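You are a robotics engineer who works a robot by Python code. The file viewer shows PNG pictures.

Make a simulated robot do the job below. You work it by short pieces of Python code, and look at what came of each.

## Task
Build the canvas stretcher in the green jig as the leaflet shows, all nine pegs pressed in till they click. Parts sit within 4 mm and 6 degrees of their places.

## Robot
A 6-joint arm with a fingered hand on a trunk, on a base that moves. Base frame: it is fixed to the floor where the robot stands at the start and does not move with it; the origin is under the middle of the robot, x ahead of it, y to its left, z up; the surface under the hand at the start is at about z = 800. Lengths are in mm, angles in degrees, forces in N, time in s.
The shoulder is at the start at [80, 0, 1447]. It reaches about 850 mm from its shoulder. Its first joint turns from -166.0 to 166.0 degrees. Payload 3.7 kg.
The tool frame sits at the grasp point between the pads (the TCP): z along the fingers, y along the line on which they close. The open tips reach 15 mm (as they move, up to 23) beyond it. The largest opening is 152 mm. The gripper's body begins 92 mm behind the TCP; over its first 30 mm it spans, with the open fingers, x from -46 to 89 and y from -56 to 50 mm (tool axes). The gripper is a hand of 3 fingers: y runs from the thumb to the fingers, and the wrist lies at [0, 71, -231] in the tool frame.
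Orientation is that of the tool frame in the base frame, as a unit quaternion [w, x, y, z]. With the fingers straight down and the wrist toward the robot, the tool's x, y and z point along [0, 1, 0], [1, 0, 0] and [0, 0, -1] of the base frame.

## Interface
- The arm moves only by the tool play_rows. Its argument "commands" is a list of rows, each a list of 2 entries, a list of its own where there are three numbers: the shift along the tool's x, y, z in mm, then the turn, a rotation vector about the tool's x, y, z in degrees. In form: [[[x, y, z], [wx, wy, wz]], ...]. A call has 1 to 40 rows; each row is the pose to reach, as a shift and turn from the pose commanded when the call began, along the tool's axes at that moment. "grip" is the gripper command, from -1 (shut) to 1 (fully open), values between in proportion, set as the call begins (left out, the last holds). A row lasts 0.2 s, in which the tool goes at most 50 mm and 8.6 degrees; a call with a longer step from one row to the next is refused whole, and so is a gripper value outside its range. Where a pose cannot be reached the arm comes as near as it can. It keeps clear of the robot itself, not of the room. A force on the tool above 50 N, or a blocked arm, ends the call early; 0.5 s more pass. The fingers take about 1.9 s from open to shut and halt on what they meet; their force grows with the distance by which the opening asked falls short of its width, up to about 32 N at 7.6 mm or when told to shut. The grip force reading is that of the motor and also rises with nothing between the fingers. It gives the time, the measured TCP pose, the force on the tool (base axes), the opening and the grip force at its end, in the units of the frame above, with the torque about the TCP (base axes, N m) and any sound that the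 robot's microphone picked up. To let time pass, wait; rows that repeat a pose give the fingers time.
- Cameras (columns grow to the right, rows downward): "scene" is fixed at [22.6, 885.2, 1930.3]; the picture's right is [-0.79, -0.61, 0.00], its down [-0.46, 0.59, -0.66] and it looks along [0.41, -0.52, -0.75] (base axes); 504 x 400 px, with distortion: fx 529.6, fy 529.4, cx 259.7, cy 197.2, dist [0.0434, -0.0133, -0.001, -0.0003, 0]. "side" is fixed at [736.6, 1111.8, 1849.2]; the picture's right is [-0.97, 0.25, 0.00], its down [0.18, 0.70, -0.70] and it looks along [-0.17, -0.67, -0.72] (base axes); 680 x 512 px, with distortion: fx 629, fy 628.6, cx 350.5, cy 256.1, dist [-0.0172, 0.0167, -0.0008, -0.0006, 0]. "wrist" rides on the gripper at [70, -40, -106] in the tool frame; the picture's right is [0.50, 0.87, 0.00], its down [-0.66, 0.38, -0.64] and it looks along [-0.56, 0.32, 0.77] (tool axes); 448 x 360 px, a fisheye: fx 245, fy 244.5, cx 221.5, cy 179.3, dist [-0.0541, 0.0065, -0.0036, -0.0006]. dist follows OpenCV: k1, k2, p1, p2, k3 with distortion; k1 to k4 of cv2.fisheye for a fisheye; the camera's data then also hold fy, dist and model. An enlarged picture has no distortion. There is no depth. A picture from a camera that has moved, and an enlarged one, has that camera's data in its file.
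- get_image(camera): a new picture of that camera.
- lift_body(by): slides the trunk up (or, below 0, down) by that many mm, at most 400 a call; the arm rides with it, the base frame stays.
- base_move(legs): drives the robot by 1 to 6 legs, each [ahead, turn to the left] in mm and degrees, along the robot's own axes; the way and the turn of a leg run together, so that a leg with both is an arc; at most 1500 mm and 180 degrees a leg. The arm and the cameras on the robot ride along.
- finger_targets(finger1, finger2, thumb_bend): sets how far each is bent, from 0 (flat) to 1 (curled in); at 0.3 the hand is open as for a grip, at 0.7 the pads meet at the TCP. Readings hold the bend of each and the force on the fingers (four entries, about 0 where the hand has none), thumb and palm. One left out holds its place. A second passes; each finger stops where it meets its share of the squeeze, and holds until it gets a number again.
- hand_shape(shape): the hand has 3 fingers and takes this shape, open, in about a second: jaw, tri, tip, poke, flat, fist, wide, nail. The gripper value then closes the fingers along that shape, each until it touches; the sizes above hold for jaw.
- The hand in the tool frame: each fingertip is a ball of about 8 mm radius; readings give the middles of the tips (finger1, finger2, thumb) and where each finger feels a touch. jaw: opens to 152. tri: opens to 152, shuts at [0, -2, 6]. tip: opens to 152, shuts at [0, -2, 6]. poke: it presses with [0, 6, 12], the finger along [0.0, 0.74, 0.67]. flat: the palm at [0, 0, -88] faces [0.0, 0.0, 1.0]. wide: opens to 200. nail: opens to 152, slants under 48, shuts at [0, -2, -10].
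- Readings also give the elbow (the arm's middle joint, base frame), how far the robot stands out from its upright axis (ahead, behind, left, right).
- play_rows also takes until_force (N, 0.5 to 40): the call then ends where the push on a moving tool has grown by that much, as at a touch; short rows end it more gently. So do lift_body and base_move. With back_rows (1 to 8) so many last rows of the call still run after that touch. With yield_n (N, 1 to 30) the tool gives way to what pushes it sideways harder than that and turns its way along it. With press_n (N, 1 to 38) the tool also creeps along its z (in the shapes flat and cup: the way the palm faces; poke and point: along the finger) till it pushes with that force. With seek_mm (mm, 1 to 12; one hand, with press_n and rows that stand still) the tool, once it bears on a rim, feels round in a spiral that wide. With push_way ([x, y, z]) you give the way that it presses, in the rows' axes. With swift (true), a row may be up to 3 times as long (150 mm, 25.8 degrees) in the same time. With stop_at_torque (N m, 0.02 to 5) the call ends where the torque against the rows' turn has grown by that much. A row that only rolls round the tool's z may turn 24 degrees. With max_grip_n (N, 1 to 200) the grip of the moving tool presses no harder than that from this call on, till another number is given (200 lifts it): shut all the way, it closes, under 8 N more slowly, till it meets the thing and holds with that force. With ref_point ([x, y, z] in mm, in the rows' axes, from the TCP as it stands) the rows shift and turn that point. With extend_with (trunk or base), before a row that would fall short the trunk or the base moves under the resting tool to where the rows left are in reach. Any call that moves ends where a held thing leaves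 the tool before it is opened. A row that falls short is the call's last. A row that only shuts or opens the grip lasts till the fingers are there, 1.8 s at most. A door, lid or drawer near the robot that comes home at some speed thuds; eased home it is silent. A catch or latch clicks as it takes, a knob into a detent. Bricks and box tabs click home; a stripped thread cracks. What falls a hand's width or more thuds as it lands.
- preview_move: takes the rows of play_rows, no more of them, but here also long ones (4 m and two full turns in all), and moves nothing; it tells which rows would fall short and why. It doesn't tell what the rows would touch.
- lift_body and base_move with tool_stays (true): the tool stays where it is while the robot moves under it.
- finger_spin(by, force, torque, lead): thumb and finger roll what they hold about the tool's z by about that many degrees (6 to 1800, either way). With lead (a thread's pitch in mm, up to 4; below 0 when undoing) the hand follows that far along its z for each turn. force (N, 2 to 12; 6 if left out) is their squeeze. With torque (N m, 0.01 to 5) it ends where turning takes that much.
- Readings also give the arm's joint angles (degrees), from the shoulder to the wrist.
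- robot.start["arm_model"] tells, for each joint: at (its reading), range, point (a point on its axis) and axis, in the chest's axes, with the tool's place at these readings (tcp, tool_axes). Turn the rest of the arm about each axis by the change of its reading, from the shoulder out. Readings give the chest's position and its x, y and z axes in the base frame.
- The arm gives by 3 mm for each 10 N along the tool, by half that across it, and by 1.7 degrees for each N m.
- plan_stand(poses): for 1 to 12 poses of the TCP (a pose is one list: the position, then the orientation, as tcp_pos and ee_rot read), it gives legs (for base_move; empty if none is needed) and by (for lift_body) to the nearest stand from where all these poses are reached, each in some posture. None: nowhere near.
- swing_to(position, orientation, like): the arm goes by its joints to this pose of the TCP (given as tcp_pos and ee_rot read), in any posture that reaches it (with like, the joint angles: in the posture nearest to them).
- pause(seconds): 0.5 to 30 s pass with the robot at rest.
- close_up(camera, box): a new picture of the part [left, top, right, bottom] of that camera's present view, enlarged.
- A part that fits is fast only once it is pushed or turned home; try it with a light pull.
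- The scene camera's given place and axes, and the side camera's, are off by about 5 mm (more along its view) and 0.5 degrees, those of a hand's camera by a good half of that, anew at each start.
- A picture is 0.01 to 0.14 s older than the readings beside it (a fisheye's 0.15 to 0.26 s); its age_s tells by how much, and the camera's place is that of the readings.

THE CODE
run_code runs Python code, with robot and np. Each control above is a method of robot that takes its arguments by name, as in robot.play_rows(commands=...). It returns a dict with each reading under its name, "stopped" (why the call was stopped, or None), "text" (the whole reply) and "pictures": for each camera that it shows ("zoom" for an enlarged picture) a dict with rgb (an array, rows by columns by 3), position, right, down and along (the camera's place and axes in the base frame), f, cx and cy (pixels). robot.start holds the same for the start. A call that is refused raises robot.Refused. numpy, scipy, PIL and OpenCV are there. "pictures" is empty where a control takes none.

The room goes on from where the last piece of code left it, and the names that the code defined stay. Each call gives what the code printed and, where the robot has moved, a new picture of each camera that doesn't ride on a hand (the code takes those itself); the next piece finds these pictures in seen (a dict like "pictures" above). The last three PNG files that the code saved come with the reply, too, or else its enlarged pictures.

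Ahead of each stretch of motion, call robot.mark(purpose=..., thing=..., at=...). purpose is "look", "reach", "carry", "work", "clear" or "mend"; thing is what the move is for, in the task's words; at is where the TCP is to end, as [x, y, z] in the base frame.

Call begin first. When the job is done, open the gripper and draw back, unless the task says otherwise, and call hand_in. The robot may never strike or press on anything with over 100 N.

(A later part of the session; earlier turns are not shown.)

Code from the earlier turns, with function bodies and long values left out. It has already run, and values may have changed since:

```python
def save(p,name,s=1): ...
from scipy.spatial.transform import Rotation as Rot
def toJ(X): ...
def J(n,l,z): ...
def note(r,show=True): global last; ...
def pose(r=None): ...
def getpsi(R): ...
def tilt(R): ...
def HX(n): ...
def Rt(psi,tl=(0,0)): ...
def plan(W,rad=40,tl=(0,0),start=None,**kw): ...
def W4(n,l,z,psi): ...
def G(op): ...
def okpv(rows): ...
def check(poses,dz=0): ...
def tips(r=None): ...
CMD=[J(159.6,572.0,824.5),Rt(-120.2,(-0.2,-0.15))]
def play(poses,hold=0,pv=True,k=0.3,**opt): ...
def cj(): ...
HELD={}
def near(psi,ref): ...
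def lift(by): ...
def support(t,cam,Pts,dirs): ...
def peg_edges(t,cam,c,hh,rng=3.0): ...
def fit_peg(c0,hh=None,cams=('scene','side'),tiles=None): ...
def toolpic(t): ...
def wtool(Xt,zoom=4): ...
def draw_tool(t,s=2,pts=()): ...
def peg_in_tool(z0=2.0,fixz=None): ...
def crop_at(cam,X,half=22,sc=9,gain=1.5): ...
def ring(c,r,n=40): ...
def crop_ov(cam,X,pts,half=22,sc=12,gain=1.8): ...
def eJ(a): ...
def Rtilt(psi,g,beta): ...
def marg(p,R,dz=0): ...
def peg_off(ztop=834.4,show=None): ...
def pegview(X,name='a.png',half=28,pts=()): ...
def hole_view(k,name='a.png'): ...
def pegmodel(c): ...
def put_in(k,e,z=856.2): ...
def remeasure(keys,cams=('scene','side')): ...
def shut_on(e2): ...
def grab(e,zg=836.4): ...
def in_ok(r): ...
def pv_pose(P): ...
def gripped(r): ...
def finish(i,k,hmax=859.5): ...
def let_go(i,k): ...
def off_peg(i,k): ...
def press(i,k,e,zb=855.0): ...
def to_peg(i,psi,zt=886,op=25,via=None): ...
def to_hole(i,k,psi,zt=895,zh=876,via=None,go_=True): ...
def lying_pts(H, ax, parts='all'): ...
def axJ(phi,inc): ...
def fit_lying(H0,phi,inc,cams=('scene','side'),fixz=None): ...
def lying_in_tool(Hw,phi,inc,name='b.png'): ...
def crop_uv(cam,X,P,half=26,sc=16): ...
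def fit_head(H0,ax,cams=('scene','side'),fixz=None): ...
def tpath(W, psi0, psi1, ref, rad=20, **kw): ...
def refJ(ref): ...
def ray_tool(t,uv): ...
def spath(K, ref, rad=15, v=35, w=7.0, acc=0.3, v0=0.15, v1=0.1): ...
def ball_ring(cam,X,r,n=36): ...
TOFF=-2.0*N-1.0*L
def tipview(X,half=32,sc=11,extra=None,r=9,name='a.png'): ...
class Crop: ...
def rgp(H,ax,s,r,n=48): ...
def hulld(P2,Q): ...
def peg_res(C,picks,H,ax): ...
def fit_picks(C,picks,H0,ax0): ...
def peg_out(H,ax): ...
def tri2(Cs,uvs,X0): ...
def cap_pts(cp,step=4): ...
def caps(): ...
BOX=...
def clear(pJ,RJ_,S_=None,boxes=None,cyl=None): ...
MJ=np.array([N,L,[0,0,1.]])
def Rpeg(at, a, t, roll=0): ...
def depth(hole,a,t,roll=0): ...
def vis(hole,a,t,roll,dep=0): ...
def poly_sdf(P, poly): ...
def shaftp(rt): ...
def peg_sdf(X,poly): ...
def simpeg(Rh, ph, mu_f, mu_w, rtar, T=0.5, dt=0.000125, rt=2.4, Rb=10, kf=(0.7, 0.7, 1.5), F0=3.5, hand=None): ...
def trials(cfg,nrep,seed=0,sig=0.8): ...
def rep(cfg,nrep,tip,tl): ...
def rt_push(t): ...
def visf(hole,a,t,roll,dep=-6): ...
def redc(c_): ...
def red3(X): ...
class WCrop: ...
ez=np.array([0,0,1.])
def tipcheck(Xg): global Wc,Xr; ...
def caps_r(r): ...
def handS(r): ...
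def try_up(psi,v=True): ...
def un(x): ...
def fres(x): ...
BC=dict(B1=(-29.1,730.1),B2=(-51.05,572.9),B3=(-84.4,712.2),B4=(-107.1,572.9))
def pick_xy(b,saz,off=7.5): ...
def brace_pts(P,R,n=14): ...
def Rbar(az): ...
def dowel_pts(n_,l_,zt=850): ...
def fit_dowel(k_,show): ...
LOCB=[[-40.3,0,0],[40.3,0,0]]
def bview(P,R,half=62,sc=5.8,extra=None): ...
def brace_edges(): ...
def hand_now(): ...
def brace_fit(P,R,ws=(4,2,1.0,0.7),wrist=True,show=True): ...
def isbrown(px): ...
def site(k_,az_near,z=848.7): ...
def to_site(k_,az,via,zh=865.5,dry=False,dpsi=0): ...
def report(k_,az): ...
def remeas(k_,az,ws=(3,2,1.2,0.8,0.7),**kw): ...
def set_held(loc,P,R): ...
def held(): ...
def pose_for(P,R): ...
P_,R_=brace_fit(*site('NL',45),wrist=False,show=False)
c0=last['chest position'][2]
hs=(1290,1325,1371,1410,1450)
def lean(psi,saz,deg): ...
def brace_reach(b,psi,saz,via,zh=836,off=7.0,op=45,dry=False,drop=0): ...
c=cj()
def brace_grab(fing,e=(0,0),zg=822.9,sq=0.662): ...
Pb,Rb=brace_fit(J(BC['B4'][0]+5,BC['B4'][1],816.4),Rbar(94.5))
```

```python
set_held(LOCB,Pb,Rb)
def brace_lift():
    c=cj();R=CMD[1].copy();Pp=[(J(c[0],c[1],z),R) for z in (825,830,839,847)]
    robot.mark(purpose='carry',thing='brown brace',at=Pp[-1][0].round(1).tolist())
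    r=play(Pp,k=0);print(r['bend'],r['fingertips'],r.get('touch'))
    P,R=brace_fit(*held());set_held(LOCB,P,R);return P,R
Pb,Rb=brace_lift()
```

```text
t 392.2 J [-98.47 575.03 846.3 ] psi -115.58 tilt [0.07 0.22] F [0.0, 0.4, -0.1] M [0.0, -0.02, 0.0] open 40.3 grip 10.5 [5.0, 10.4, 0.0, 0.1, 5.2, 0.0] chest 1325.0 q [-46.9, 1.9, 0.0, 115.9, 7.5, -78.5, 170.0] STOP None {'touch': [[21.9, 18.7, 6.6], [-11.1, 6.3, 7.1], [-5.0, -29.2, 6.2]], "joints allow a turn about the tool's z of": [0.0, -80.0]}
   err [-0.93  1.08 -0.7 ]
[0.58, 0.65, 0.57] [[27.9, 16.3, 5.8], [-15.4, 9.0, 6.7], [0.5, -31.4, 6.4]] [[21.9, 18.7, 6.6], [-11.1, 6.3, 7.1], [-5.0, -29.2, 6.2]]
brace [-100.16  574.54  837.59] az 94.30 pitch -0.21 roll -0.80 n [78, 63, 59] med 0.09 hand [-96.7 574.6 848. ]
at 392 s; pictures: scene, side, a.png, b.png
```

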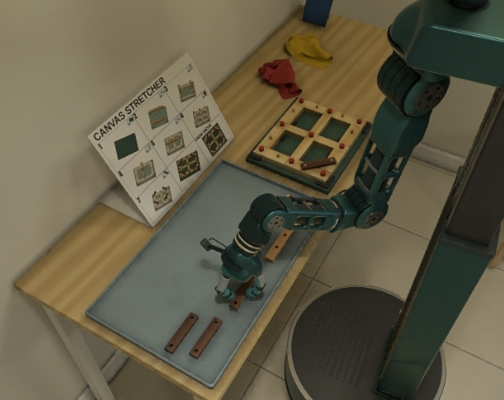

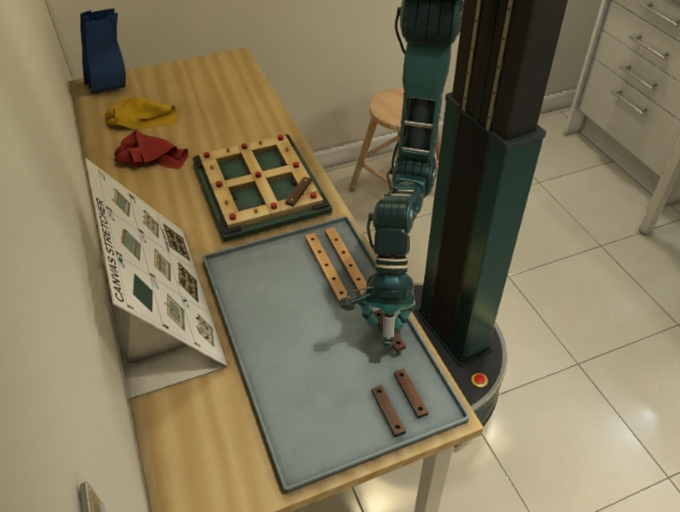

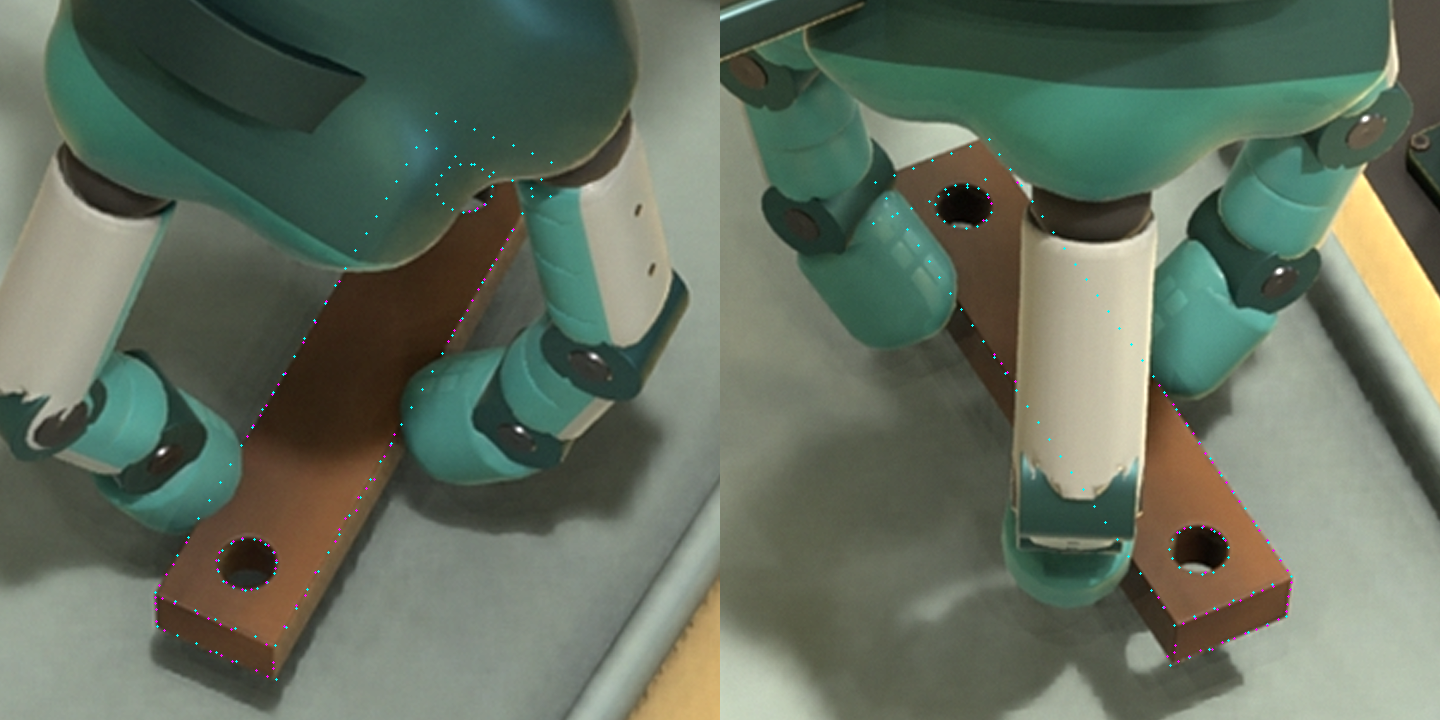

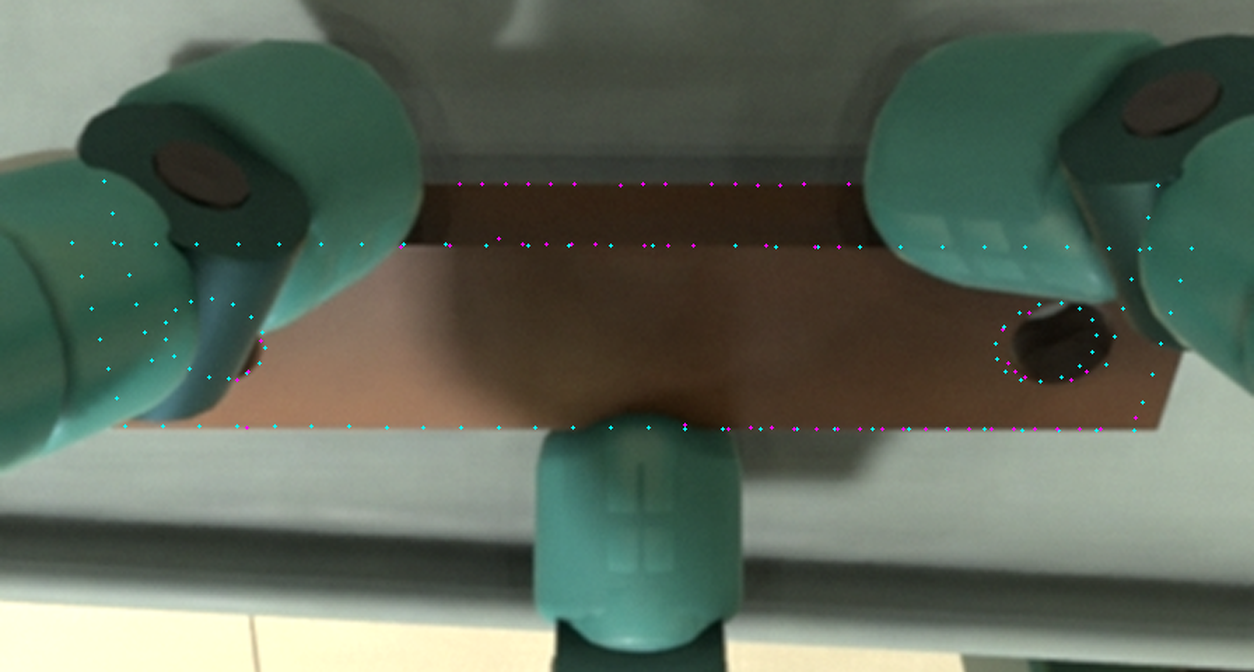

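```python
set_held(LOCB,Pb+[0,0,3.0],Rot.from_rotvec(0*ez).as_matrix()@Rb);print(HELD['P'])
BOX+= [(n_-8,n_+8,l_-8,l_+8,848.7) for n_,l_ in np.linspace((-107,70),(-39,138),12)]
def to_site(k_,az,via,zh=865.0,dry=False,dpsi=0):
    Pn,Rn=site(k_,az,zh);p_,R_=pose_for(Pn,Rn);ps=near(getpsi(R_),cj()[3]+dpsi)
    W=[W4(*v_) for v_ in via]+[np.r_[p_+[0,0,16],ps],np.r_[p_,ps]]
    rows,Pp=plan(W,35,tilt(R_),start=tuple(CMD));Pp=Pp[:-1]+[(Pp[-1][0]*0.8+Pp[-2][0]*0.2,Pp[-1][1]),Pp[-1]];m=check(Pp);low=[];HS=hand_now()
    for q,Rq in Pp:
        Pq,Rq2=q+TOFF+Rq@HELD['P'],Rq@HELD['R'];S_=np.array([[x,y,-11,0.01] for x in np.linspace(-51.5,51.5,30) for y in (-11,0,11)])
        low.append((round(clear(toJ(Pq),MJ@Rq2,S_)[0],1),round(clear(toJ(q+TOFF),MJ@Rq,HS)[0],1)))
    print(len(Pp),'margins',m,'\nclear',np.array(low).T.tolist())
    if dry: print(pv_pose(Pp));return
    assert np.min(low)>2.5
    robot.mark(purpose='carry',thing='brown brace',at=Pp[-1][0].round(1).tolist())
    r=play(Pp);print(r['fingertips']);return r
c=cj();via=[(c[0]+25,c[1]-35,880,-118),(0,330,890,-133)]
to_site('FR',45,via,dry=True)
```

```text
[-1.2299065  -1.16408187  6.41489468]
21 margins [2.9, 4.4, 7.0, 10.7, 14.8, 16.0, 16.3, 16.7, 14.8, 13.2, 12.1, 11.6, 11.8, 12.8, 14.4, 16.9, 20.2, 23.9, 27.5, 27.5, 26.8] 
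clear [[30.8, 44.7, 45.5, 45.9, 47.8, 49.7, 52.2, 55.6, 57.1, 52.0, 33.7, 25.0, 21.3, 23.8, 22.5, 27.1, 22.0, 20.4, 13.0, 5.8, 4.0], [32.0, 45.9, 54.2, 47.9, 48.9, 50.8, 53.2, 57.0, 60.0, 56.6, 37.3, 25.6, 25.8, 34.9, 33.2, 24.6, 32.4, 20.9, 17.1, 13.1, 12.1]]
(True, 'every row is in reach\nfingertips at the last pose, as now bent (base frame): [[725.0, -308.0, 866.0], [715.0, -266.0, 866.0], [759.0, -264.0, 866.0]]')
at 392 s; pictures: scene, side
```

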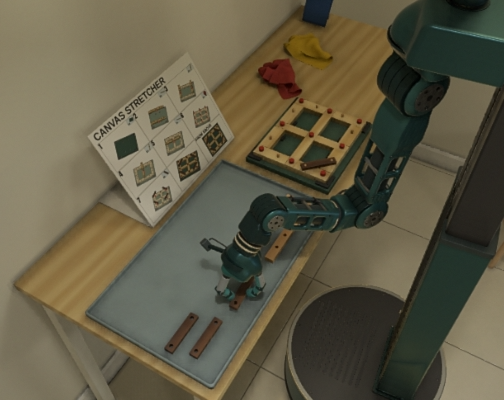

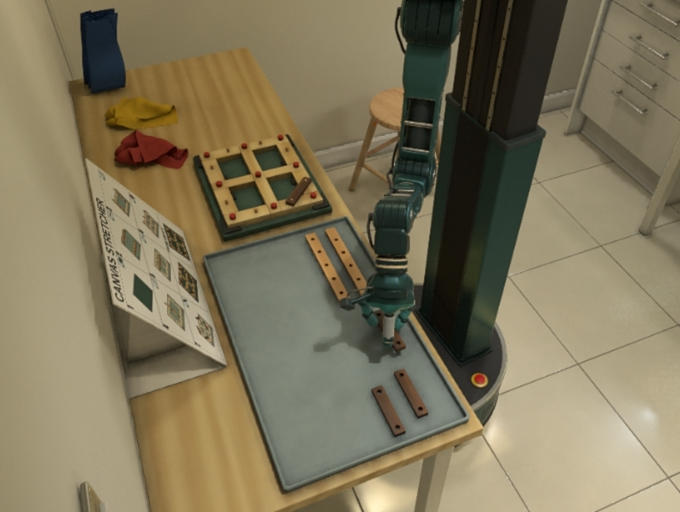

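```python
r=to_site('FR',45,via)
P_,R_=remeas('FR',45)
```

```text
21 margins [2.9, 4.4, 7.0, 10.7, 14.8, 16.0, 16.3, 16.7, 14.8, 13.2, 12.1, 11.6, 11.8, 12.8, 14.4, 16.9, 20.2, 23.9, 27.5, 27.5, 26.8] 
clear [[30.8, 44.7, 45.5, 45.9, 47.8, 49.7, 52.2, 55.6, 57.1, 52.0, 33.7, 25.0, 21.3, 23.8, 22.5, 27.1, 22.0, 20.4, 13.0, 5.8, 4.0], [32.0, 45.9, 54.2, 47.9, 48.9, 50.8, 53.2, 57.0, 60.0, 56.6, 37.3, 25.6, 25.8, 34.9, 33.2, 24.6, 32.4, 20.9, 17.1, 13.1, 12.1]]
t 396.7 J [  75.19 -103.58  873.  ] psi -164.86 tilt [0.8  0.21] F [0.3, -0.7, -0.7] M [-0.04, -0.04, 0.02] open 40.4 grip 10.3 [4.8, 9.6, 0.0, 0.1, 4.9, 0.0] chest 1325.0 q [58.3, 39.5, 0.0, 62.4, 36.7, -85.6, 115.6] STOP None {'touch': [[23.0, 18.9, 5.8], [-9.9, 5.6, 6.6], [-5.4, -28.8, 5.8]], "joints allow a turn about the tool's z of": [50.0, -40.0]}
   err [ 0.2 -0.4  1.6]
[[27.9, 16.3, 5.8], [-15.4, 9.0, 6.7], [0.5, -31.4, 6.4]]
brace [  73.51 -102.94  866.83] az 44.58 pitch 0.35 roll 0.79 n [76, 81, 61] med 0.09 hand [  77.6 -104.8  878.6]
holes (underside) minus dowels [[-0.35, -0.18, 855.59], [-0.24, -0.2, 856.08]]
at 397 s; pictures: scene, side, a.png, b.png
```

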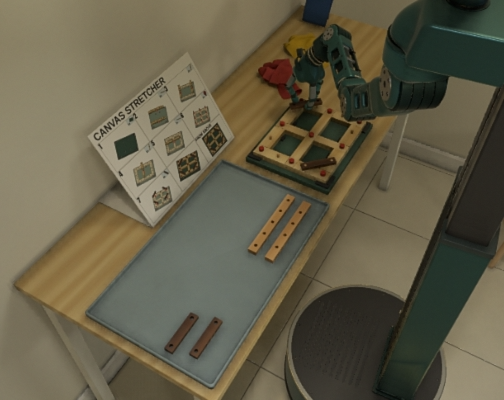

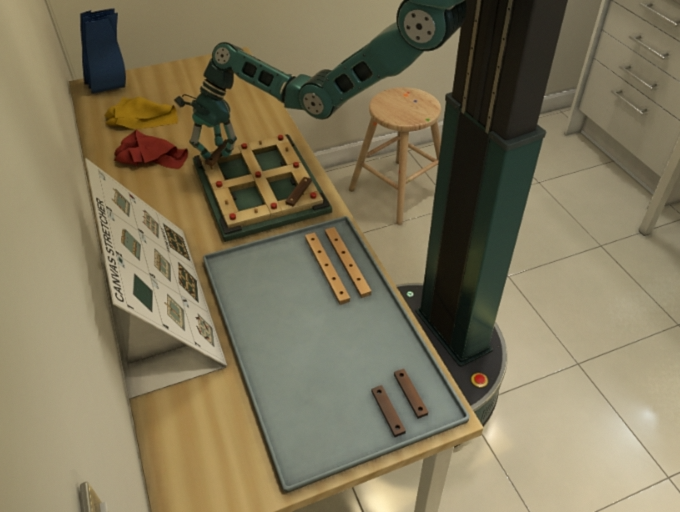

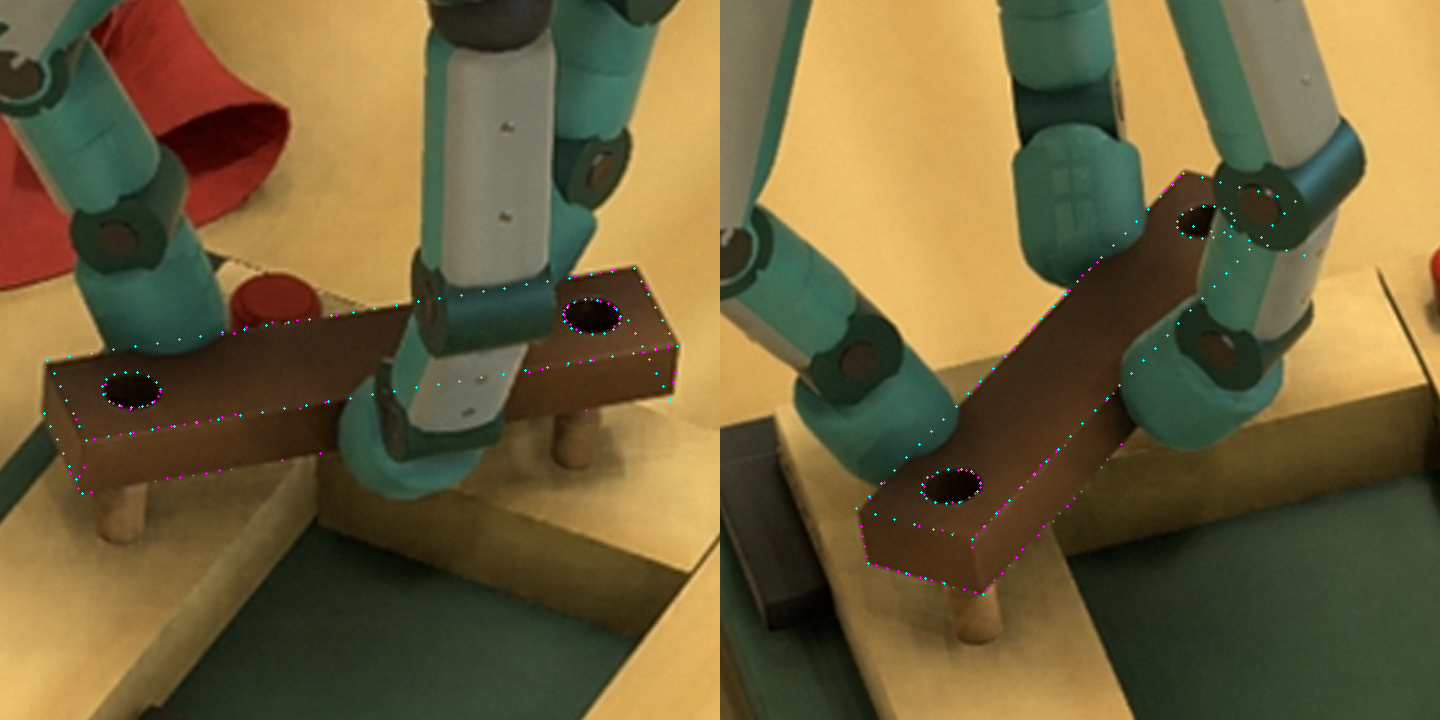

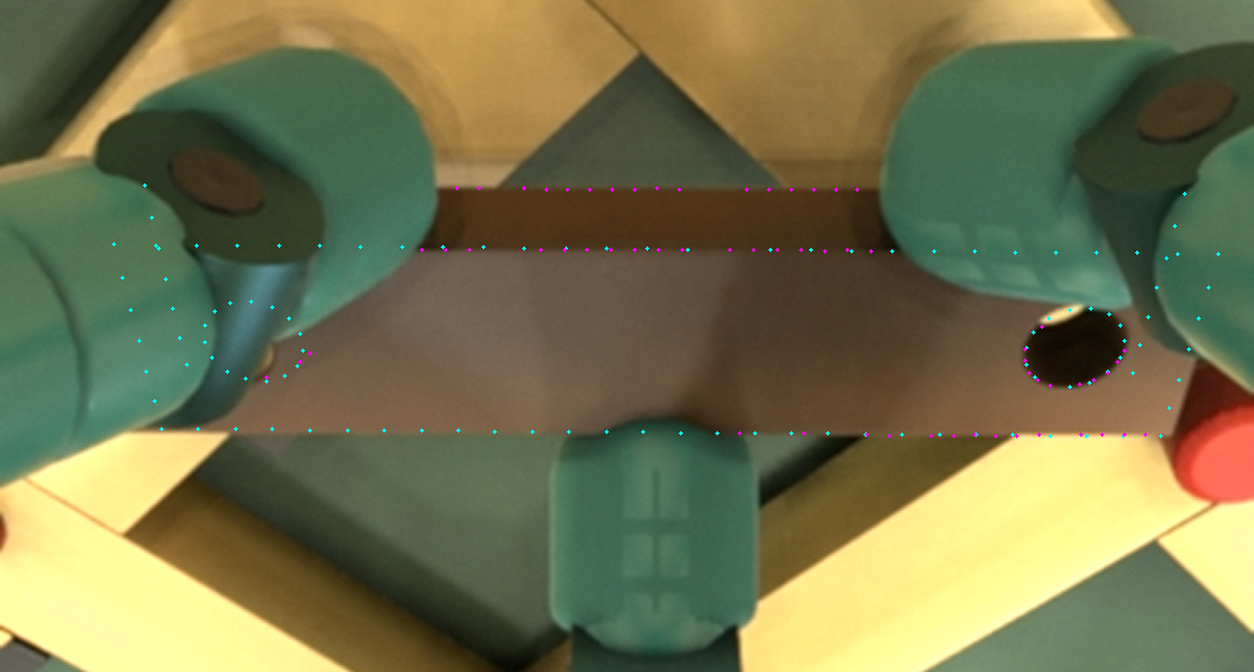

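```python
def brace_down(k_,az,zs=(864.5,862.3,860.8,859.5,858,856,853.5,851,849.5,848.6,848.0),uf=3):
    Pn,Rn=site(k_,az);P,R=held();Rn=Rot.from_rotvec(0.6*Rot.from_matrix(Rn@R.T).as_rotvec()).as_matrix()@R;xy=P[:2]+0.8*(Pn[:2]-P[:2])
    Pp=[pose_for(np.r_[xy,z],Rn) for z in zs if z<P[2]-0.5]
    robot.mark(purpose='carry',thing='brown brace',at=Pp[-1][0].round(1).tolist())
    r=play(Pp,k=0,until_force=uf);print(r['fingertips'],r.get('touch'));remeas(k_,az);return r
r=brace_down('FR',45)
```

```text
t 399.5 J [  73.74 -103.08  854.7 ] psi -164.86 tilt [0.32 0.02] F [0.2, 0.1, 1.2] M [0.01, 0.0, -0.02] open 40.2 grip 10.2 [5.3, 10.4, 0.0, 0.1, 5.4, 0.0] chest 1325.0 q [58.3, 38.7, 0.0, 59.9, 36.8, -82.5, 113.4] STOP stopped in row 11: the force on the tool changed by as much as was asked; the commanded pose now lies on the row's line, as far along as the tool got {'touch': [[23.1, 18.6, 5.7], [-10.3, 6.4, 6.9], [-4.6, -29.3, 6.1]], "joints allow a turn about the tool's z of": [50.0, -40.0], 'stopped in row 11': "the force on the tool changed by as much as was asked; the commanded pose now lies on the row's line, as far along as the tool got"}
[[27.9, 16.3, 5.8], [-15.4, 9.0, 6.7], [0.5, -31.4, 6.4]] [[23.1, 18.6, 5.7], [-10.3, 6.4, 6.9], [-4.6, -29.3, 6.1]]
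brace [  73.18 -102.63  848.64] az 44.76 pitch -0.07 roll -0.04 n [81, 88, 59] med 0.08 hand [  76.2 -104.3  859.1]
holes (underside) minus dowels [[-0.54, -0.12, 837.68], [-0.61, 0.03, 837.59]]
at 400 s; pictures: scene, side, a.png, b.png
```

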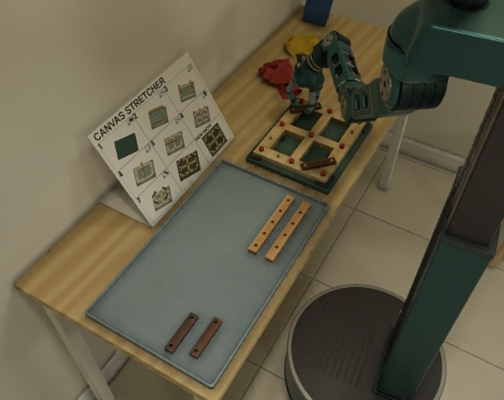

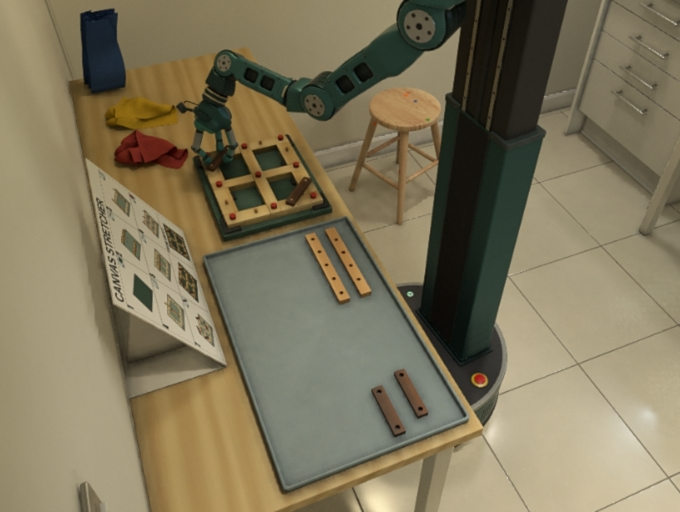

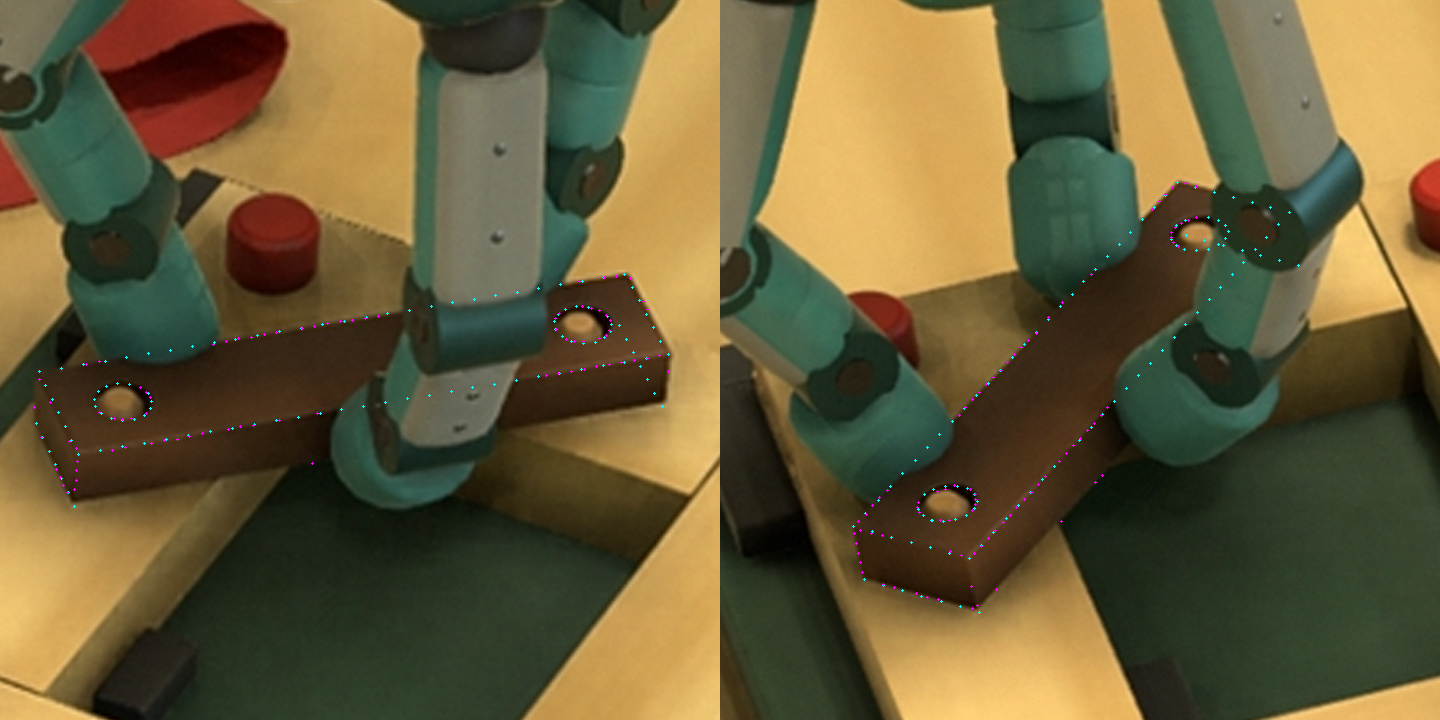

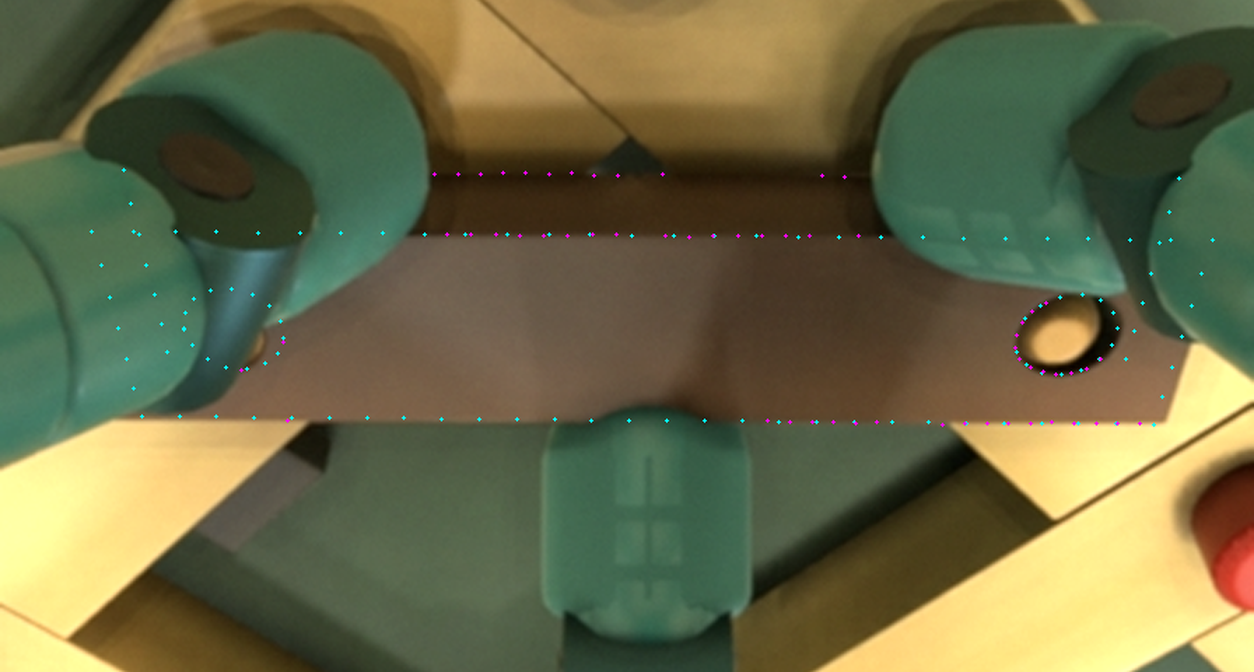

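```python
def brace_release(pair_az,d=4,op=45,up=1.0):
    p0,R0c=CMD[0].copy(),CMD[1].copy();v=eJ(pair_az)
    robot.mark(purpose='clear',thing='brown brace',at=(p0+v*d+[0,0,up]).round(1).tolist())
    r=play([(p0,R0c),(p0+v*d*0.4+[0,0,up*0.4],R0c),(p0+v*d*0.85+[0,0,up*0.8],R0c),(p0+v*d+[0,0,up],R0c)],grip=G(op),pv=False,k=0);print(r['fingertips'],r.get('touch'));return r
r=brace_release(-45)
BOX+= [(n_-8,n_+8,l_-8,l_+8,848.7) for n_,l_ in np.linspace((108,-68),(40,-137),12)]
c=cj();via=[(c[0],c[1],890,c[3]),(30,100,895,-140),(-20,400,890,-100)]
Pp=brace_reach('B3',-60,0,via,dry=True)
print([round(clear(toJ(q+TOFF),MJ@Rq,hand_now())[0],1) for q,Rq in Pp]);print([toJ(q).round(0).tolist() for q,_ in Pp[:4]])
```

```text
t 400.8 J [  77.88 -106.78  856.3 ] psi -164.86 tilt [0.32 0.02] F [-0.2, 0.6, 0.3] M [0.01, 0.0, 0.03] open 41.9 grip 0.1 [0.1, 0.9, 0.0, 0.0, 0.0, 0.0] chest 1325.0 q [58.3, 39.6, 0.0, 58.4, 36.9, -82.1, 113.0] STOP None {'touch': [None, [-11.7, 7.2, 9.2], None], "joints allow a turn about the tool's z of": [50.0, -40.0]}
   err [ 1.3  -0.87  0.6 ]
[[27.9, 16.3, 5.8], [-19.3, 10.2, 6.9], [0.5, -33.1, 6.0]] [None, [-11.7, 7.2, 9.2], None]
24 [26.1, 25.1, 19.5, 14.8, 10.8, 7.7, 5.4, 3.9, 3.2, 3.1, 3.7, 4.8, 6.2, 7.8, 9.7, 11.6, 13.5, 15.5, 17.4, 19.5, 21.9, 25.2, 29.0, 30.7]
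True
[np.float64(5.9), np.float64(21.0), np.float64(27.6), np.float64(28.9), np.float64(39.1), np.float64(39.8), np.float64(29.5), np.float64(34.4), np.float64(34.4), np.float64(56.2), np.float64(58.4), np.float64(56.3), np.float64(54.9), np.float64(53.9), np.float64(52.2), np.float64(49.9), np.float64(60.9), np.float64(58.6), np.float64(56.3), np.float64(54.0), np.float64(51.7), np.float64(42.9), np.float64(23.5), np.float64(13.3)]
[[76.0, -105.0, 868.0], [73.0, -91.0, 887.0], [65.0, -56.0, 891.0], [56.0, -16.0, 892.0]]
at 401 s; pictures: scene, side
```

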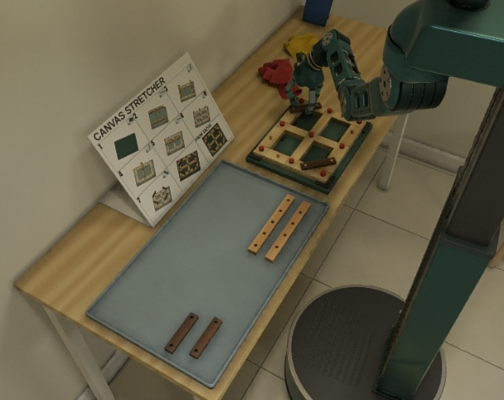

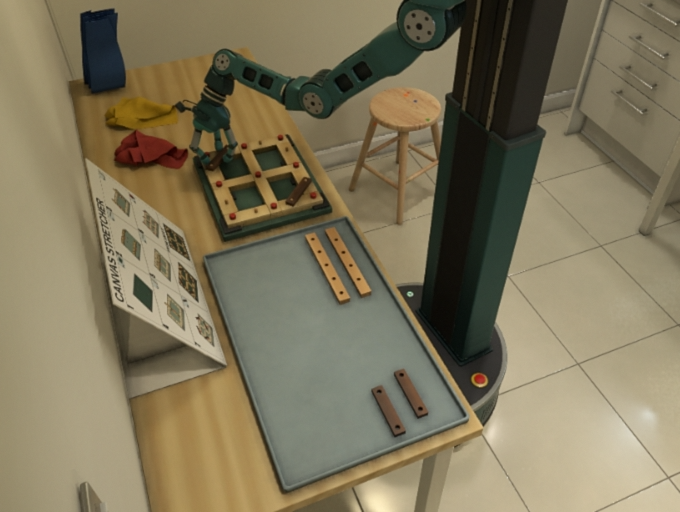

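```python
via=[(c[0]-1.5,c[1]+1.5,892,c[3]),(35,100,895,-146),(-20,400,890,-104)]
r=brace_reach('B3',-60,0,via)
P_,R_=brace_fit(*site('FR',45),wrist=False)
```

```text
24 [26.4, 25.3, 20.1, 16.1, 12.9, 10.5, 8.6, 7.1, 6.2, 5.9, 6.3, 7.2, 8.4, 9.8, 11.4, 13.1, 14.8, 16.4, 18.1, 20.0, 22.2, 25.3, 29.0, 30.7]
t 406.1 J [-85.89 713.71 834.4 ] psi -60.41 tilt [-0.13  0.09] F [-0.1, 0.8, 0.2] M [-0.02, 0.01, -0.01] open 44.6 grip 0.0 [0.1, 0.0, 0.0, 0.0, 0.0, 0.1] chest 1325.0 q [-49.9, 28.0, 0.0, 75.1, 35.4, -84.2, 119.0] STOP None {"joints allow a turn about the tool's z of": [50.0, -90.0]}
   err [ 3.51  0.51 -1.6 ]
[[27.1, 16.1, 5.2], [-27.8, 15.9, 5.7], [0.0, -30.2, 5.7]] [[-56.4, 712.1, 829.2], [-104.2, 685.1, 828.8], [-102.8, 739.0, 828.7]]
brace [  73.74 -102.31  848.6 ] az 44.74 pitch -0.42 roll 0.41 n [129, 146] med 0.07 hand [-89.3 712.5 835. ]
at 406 s; pictures: scene, side, b.png, a.png
```

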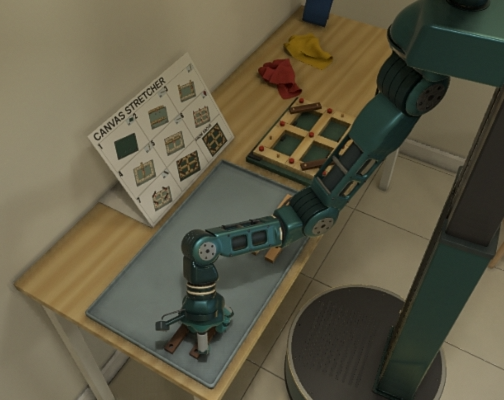

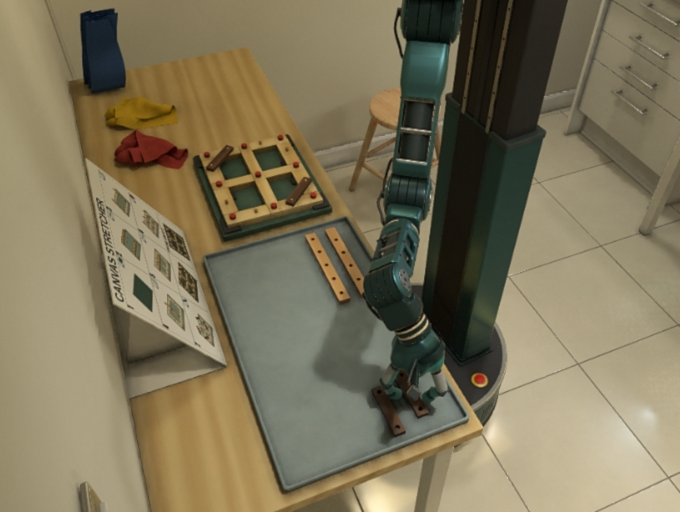

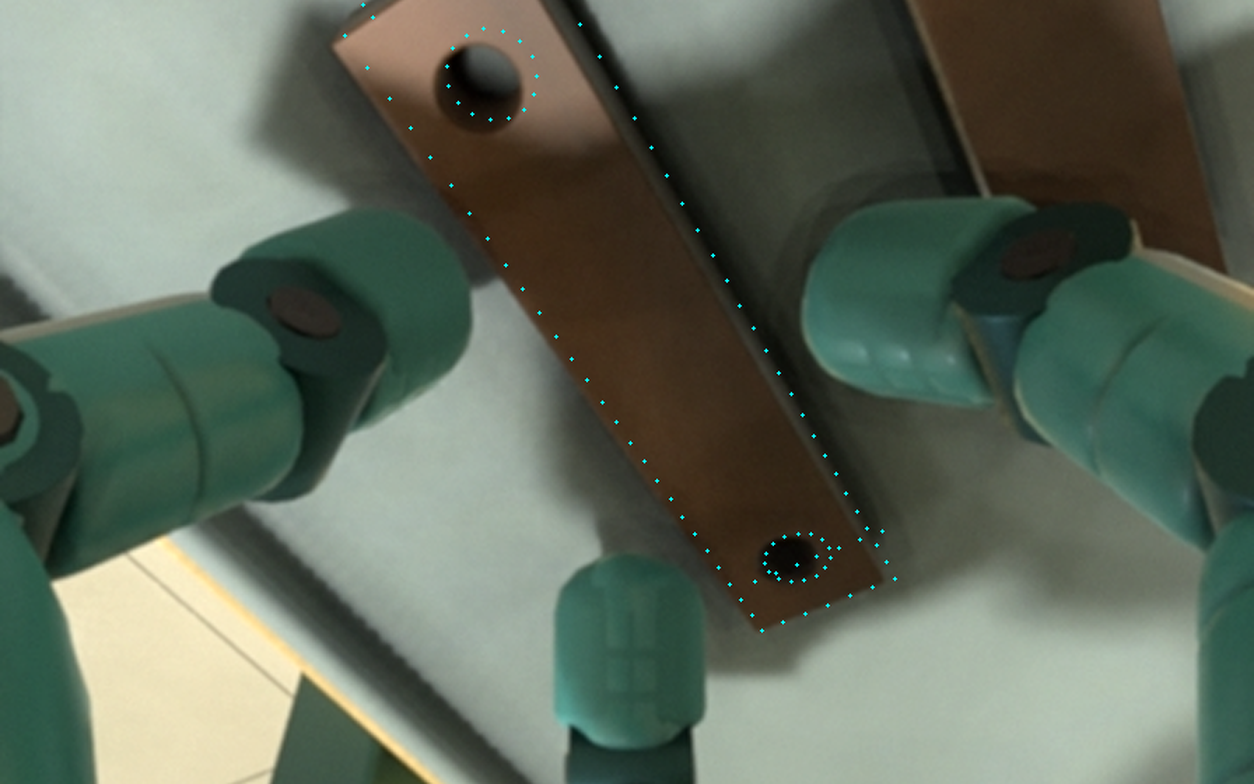

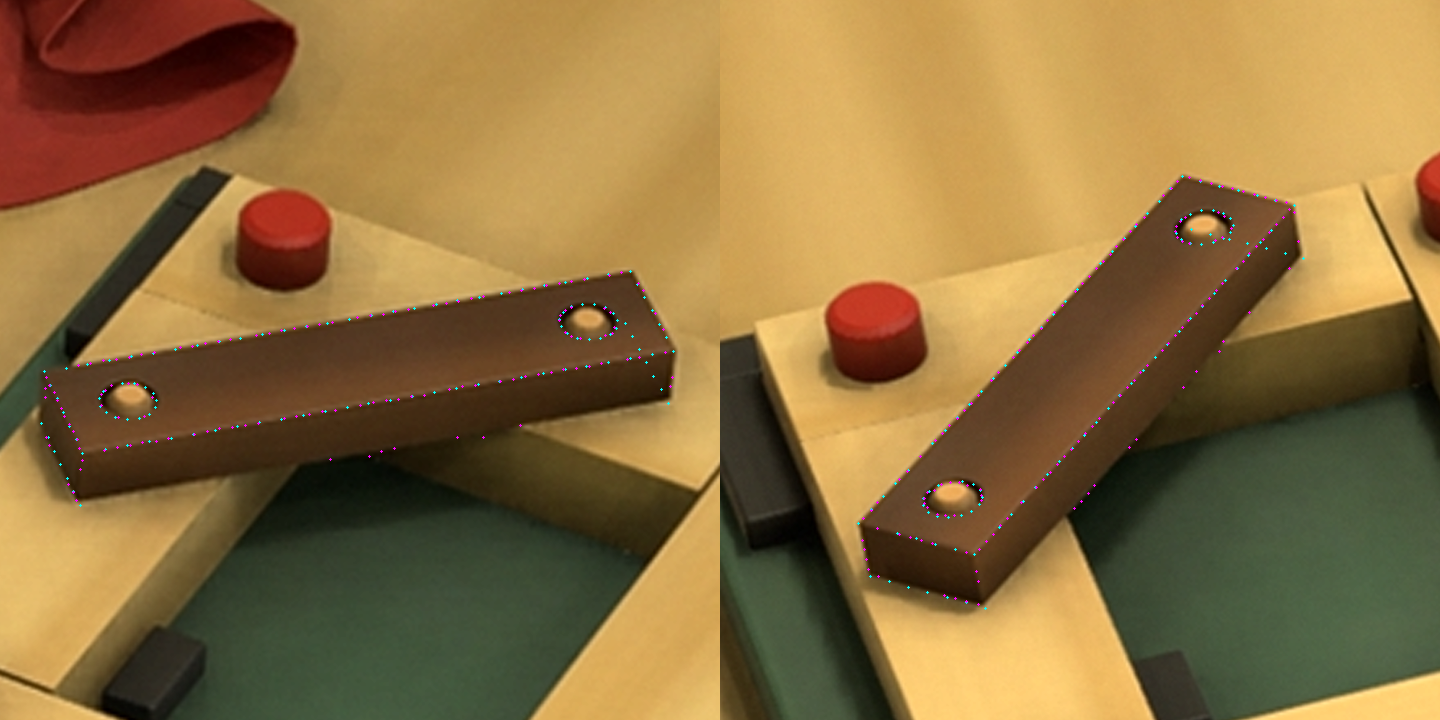

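```python
r=brace_grab('finger1',e=(-1.5,0),zg=823.2,sq=0.659)
Pb,Rb=brace_fit(J(BC['B3'][0]-5,BC['B3'][1],816.4),Rbar(90));set_held(LOCB,Pb,Rb);print(HELD['P'])
```

```text
t 407.4 J [-85.59 712.97 824.4 ] psi -60.41 tilt [-0.04  0.23] F [-0.6, 0.5, 0.5] M [0.01, 0.0, 0.03] open 44.6 grip 0.0 [0.0, 0.1, 0.0, 0.0, 0.0, 0.0] chest 1325.0 q [-49.8, 27.9, 0.0, 72.9, 35.6, -82.3, 117.6] STOP None {"joints allow a turn about the tool's z of": [50.0, -80.0]}
   err [ 4.6  -0.34  1.2 ]
t 408.5 J [-85.5  712.95 824.3 ] psi -60.41 tilt [-0.04  0.23] F [0.0, 1.0, 0.2] M [0.0, -0.03, -0.02] open 28.4 grip 6.8 [6.9, 3.4, 0.1, 0.1, 3.7, 0.0] chest 1325.0 q [-49.8, 27.9, 0.0, 72.9, 35.6, -82.3, 117.6] STOP None {'mean force': [-0.27, 0.04, 0.08], 'touch': [[11.2, 6.5, 7.1], [-21.5, 18.8, 7.7], [4.8, -27.7, 6.7]]}
[0.64, 0.57, 0.58] [[16.2, 9.1, 6.4], [-28.3, 15.9, 6.2], [0.0, -30.2, 5.7]] [[11.2, 6.5, 7.1], [-21.5, 18.8, 7.7], [4.8, -27.7, 6.7]]
brace [-89.71 712.9  817.85] az 89.94 pitch -1.59 roll -13.46 n [21, 46, 59] med 0.11 hand [-87.9 713.3 827.3]
[2.45709103 0.72105704 5.34823033]
at 409 s; pictures: scene, side, a.png, b.png
```

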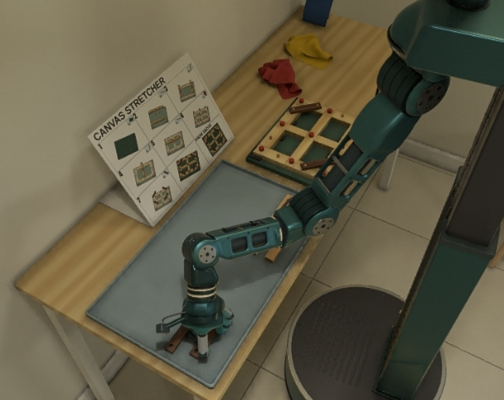

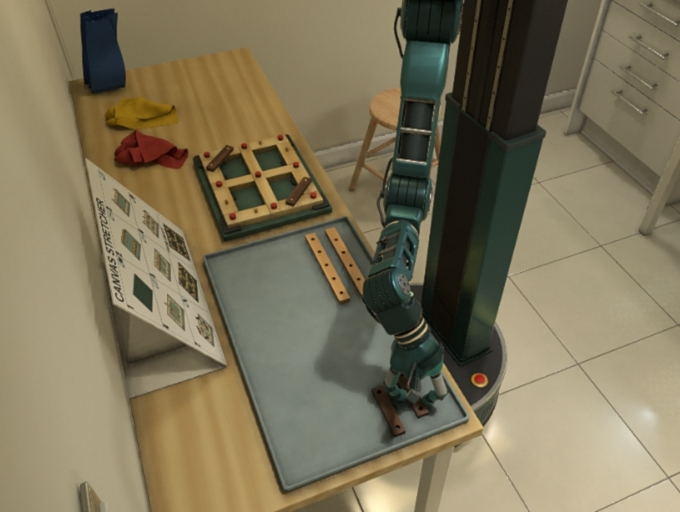

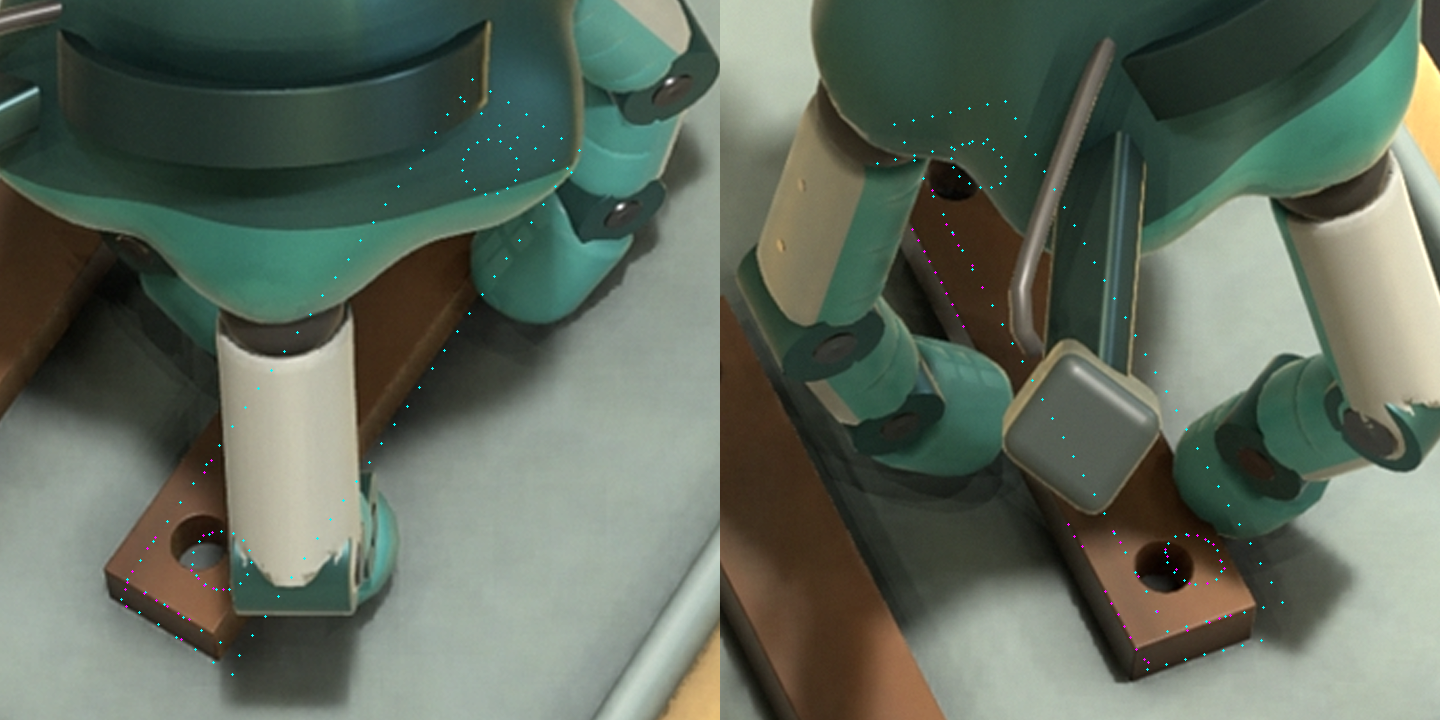

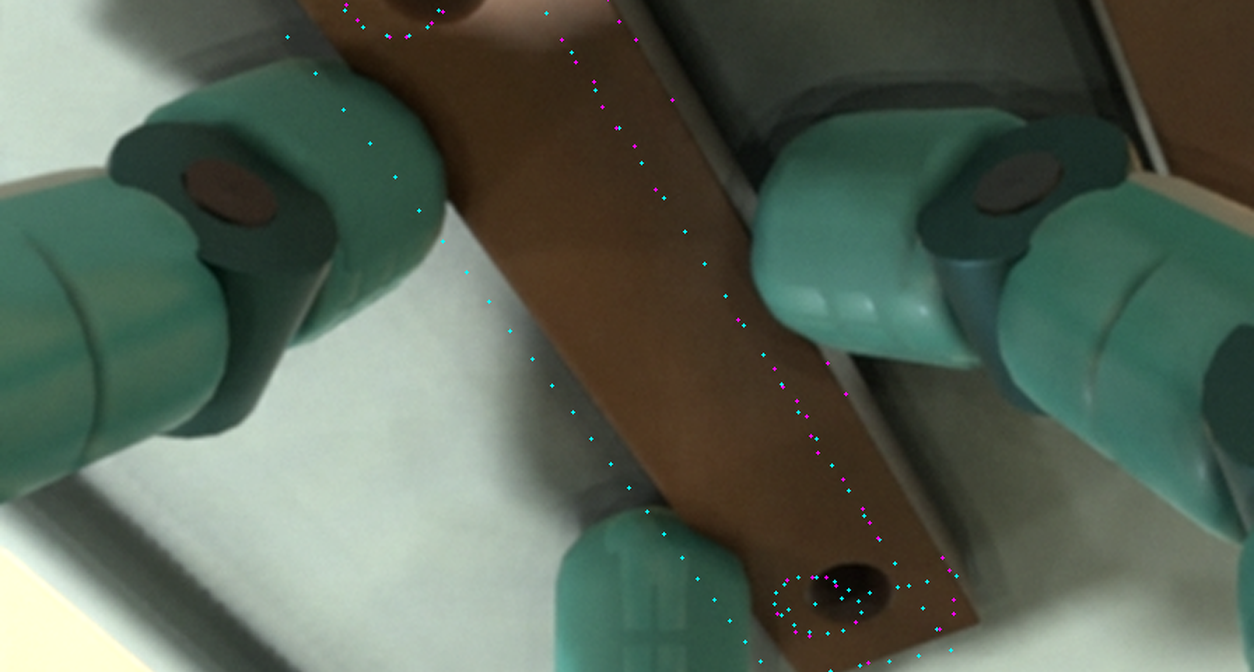

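```python
CMD[0],CMD[1]=pose();print(cj())
robot.mark(purpose='reach',thing='brown brace',at=(CMD[0]-[0,0,1.6]).round(1).tolist())
r=note(robot.finger_targets(finger1=0.628))
p0=CMD[0].copy();r=play([(p0-[0,0,dz],CMD[1].copy()) for dz in (0.9,1.7)],k=0,until_force=2)
r=note(robot.finger_targets(finger1=0.659));print(r['bend'],r['fingertips'],r.get('touch'))
Pb,Rb=brace_fit(J(BC['B3'][0]-1,BC['B3'][1],816.4),Rbar(90));set_held(LOCB,Pb,Rb);print(HELD['P'])
```

```text
[-85.49506815 712.95230213 824.3        -60.40759051]
t 409.5 J [-85.61 712.87 824.2 ] psi -60.41 tilt [-0.04  0.23] F [-1.1, -0.2, 0.8] M [0.01, 0.01, 0.02] open 31.4 grip 0.2 [0.1, 0.1, 0.0, 0.1, 0.1, 0.0] chest 1325.0 q [-49.8, 27.9, 0.0, 72.9, 35.6, -82.3, 117.6] STOP None {'mean force': [-0.02, 0.02, 0.09]}
t 410.6 J [-85.8 713.7 822.2] psi -60.41 tilt [-0.13  0.09] F [-0.3, -0.5, -0.6] M [-0.01, -0.01, -0.02] open 32.1 grip 0.7 [0.1, 0.5, 0.0, 0.0, 0.0, 0.0] chest 1325.0 q [-49.9, 28.0, 0.0, 72.4, 35.6, -81.9, 117.4] STOP stopped in row 2: the force on the tool changed by as much as was asked; the commanded pose now lies on the row's line, as far along as the tool got {'touch': [None, [-25.3, 15.8, 15.9], None], "joints allow a turn about the tool's z of": [50.0, -80.0], 'stopped in row 2': "the force on the tool changed by as much as was asked; the commanded pose now lies on the row's line, as far along as the tool got"}
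t 411.7 J [-85.32 714.24 821.9 ] psi -60.52 tilt [-0.13  0.09] F [0.6, 0.0, 2.1] M [0.02, -0.05, -0.01] open 28.8 grip 9.0 [9.9, 3.9, 0.0, 0.1, 4.1, 0.0] chest 1324.9 q [-49.9, 28.0, 0.0, 72.6, 35.5, -81.9, 117.4] STOP None {'mean force': [0.91, -0.01, 2.18], 'touch': [[13.0, 7.2, 9.1], [-21.7, 19.4, 6.8], [4.8, -28.4, 6.8]]}
[0.64, 0.58, 0.58] [[15.9, 9.0, 6.5], [-26.9, 15.9, 6.7], [0.0, -30.2, 5.7]] [[13.0, 7.2, 9.1], [-21.7, 19.4, 6.8], [4.8, -28.4, 6.8]]
brace [-84.97 712.62 816.59] az 89.74 pitch -0.56 roll 0.93 n [57, 39, 77] med 0.06 hand [-87.3 713.8 824.1]
[2.43398063 1.46086979 5.60627389]
at 412 s; pictures: scene, side, a.png, b.png
```

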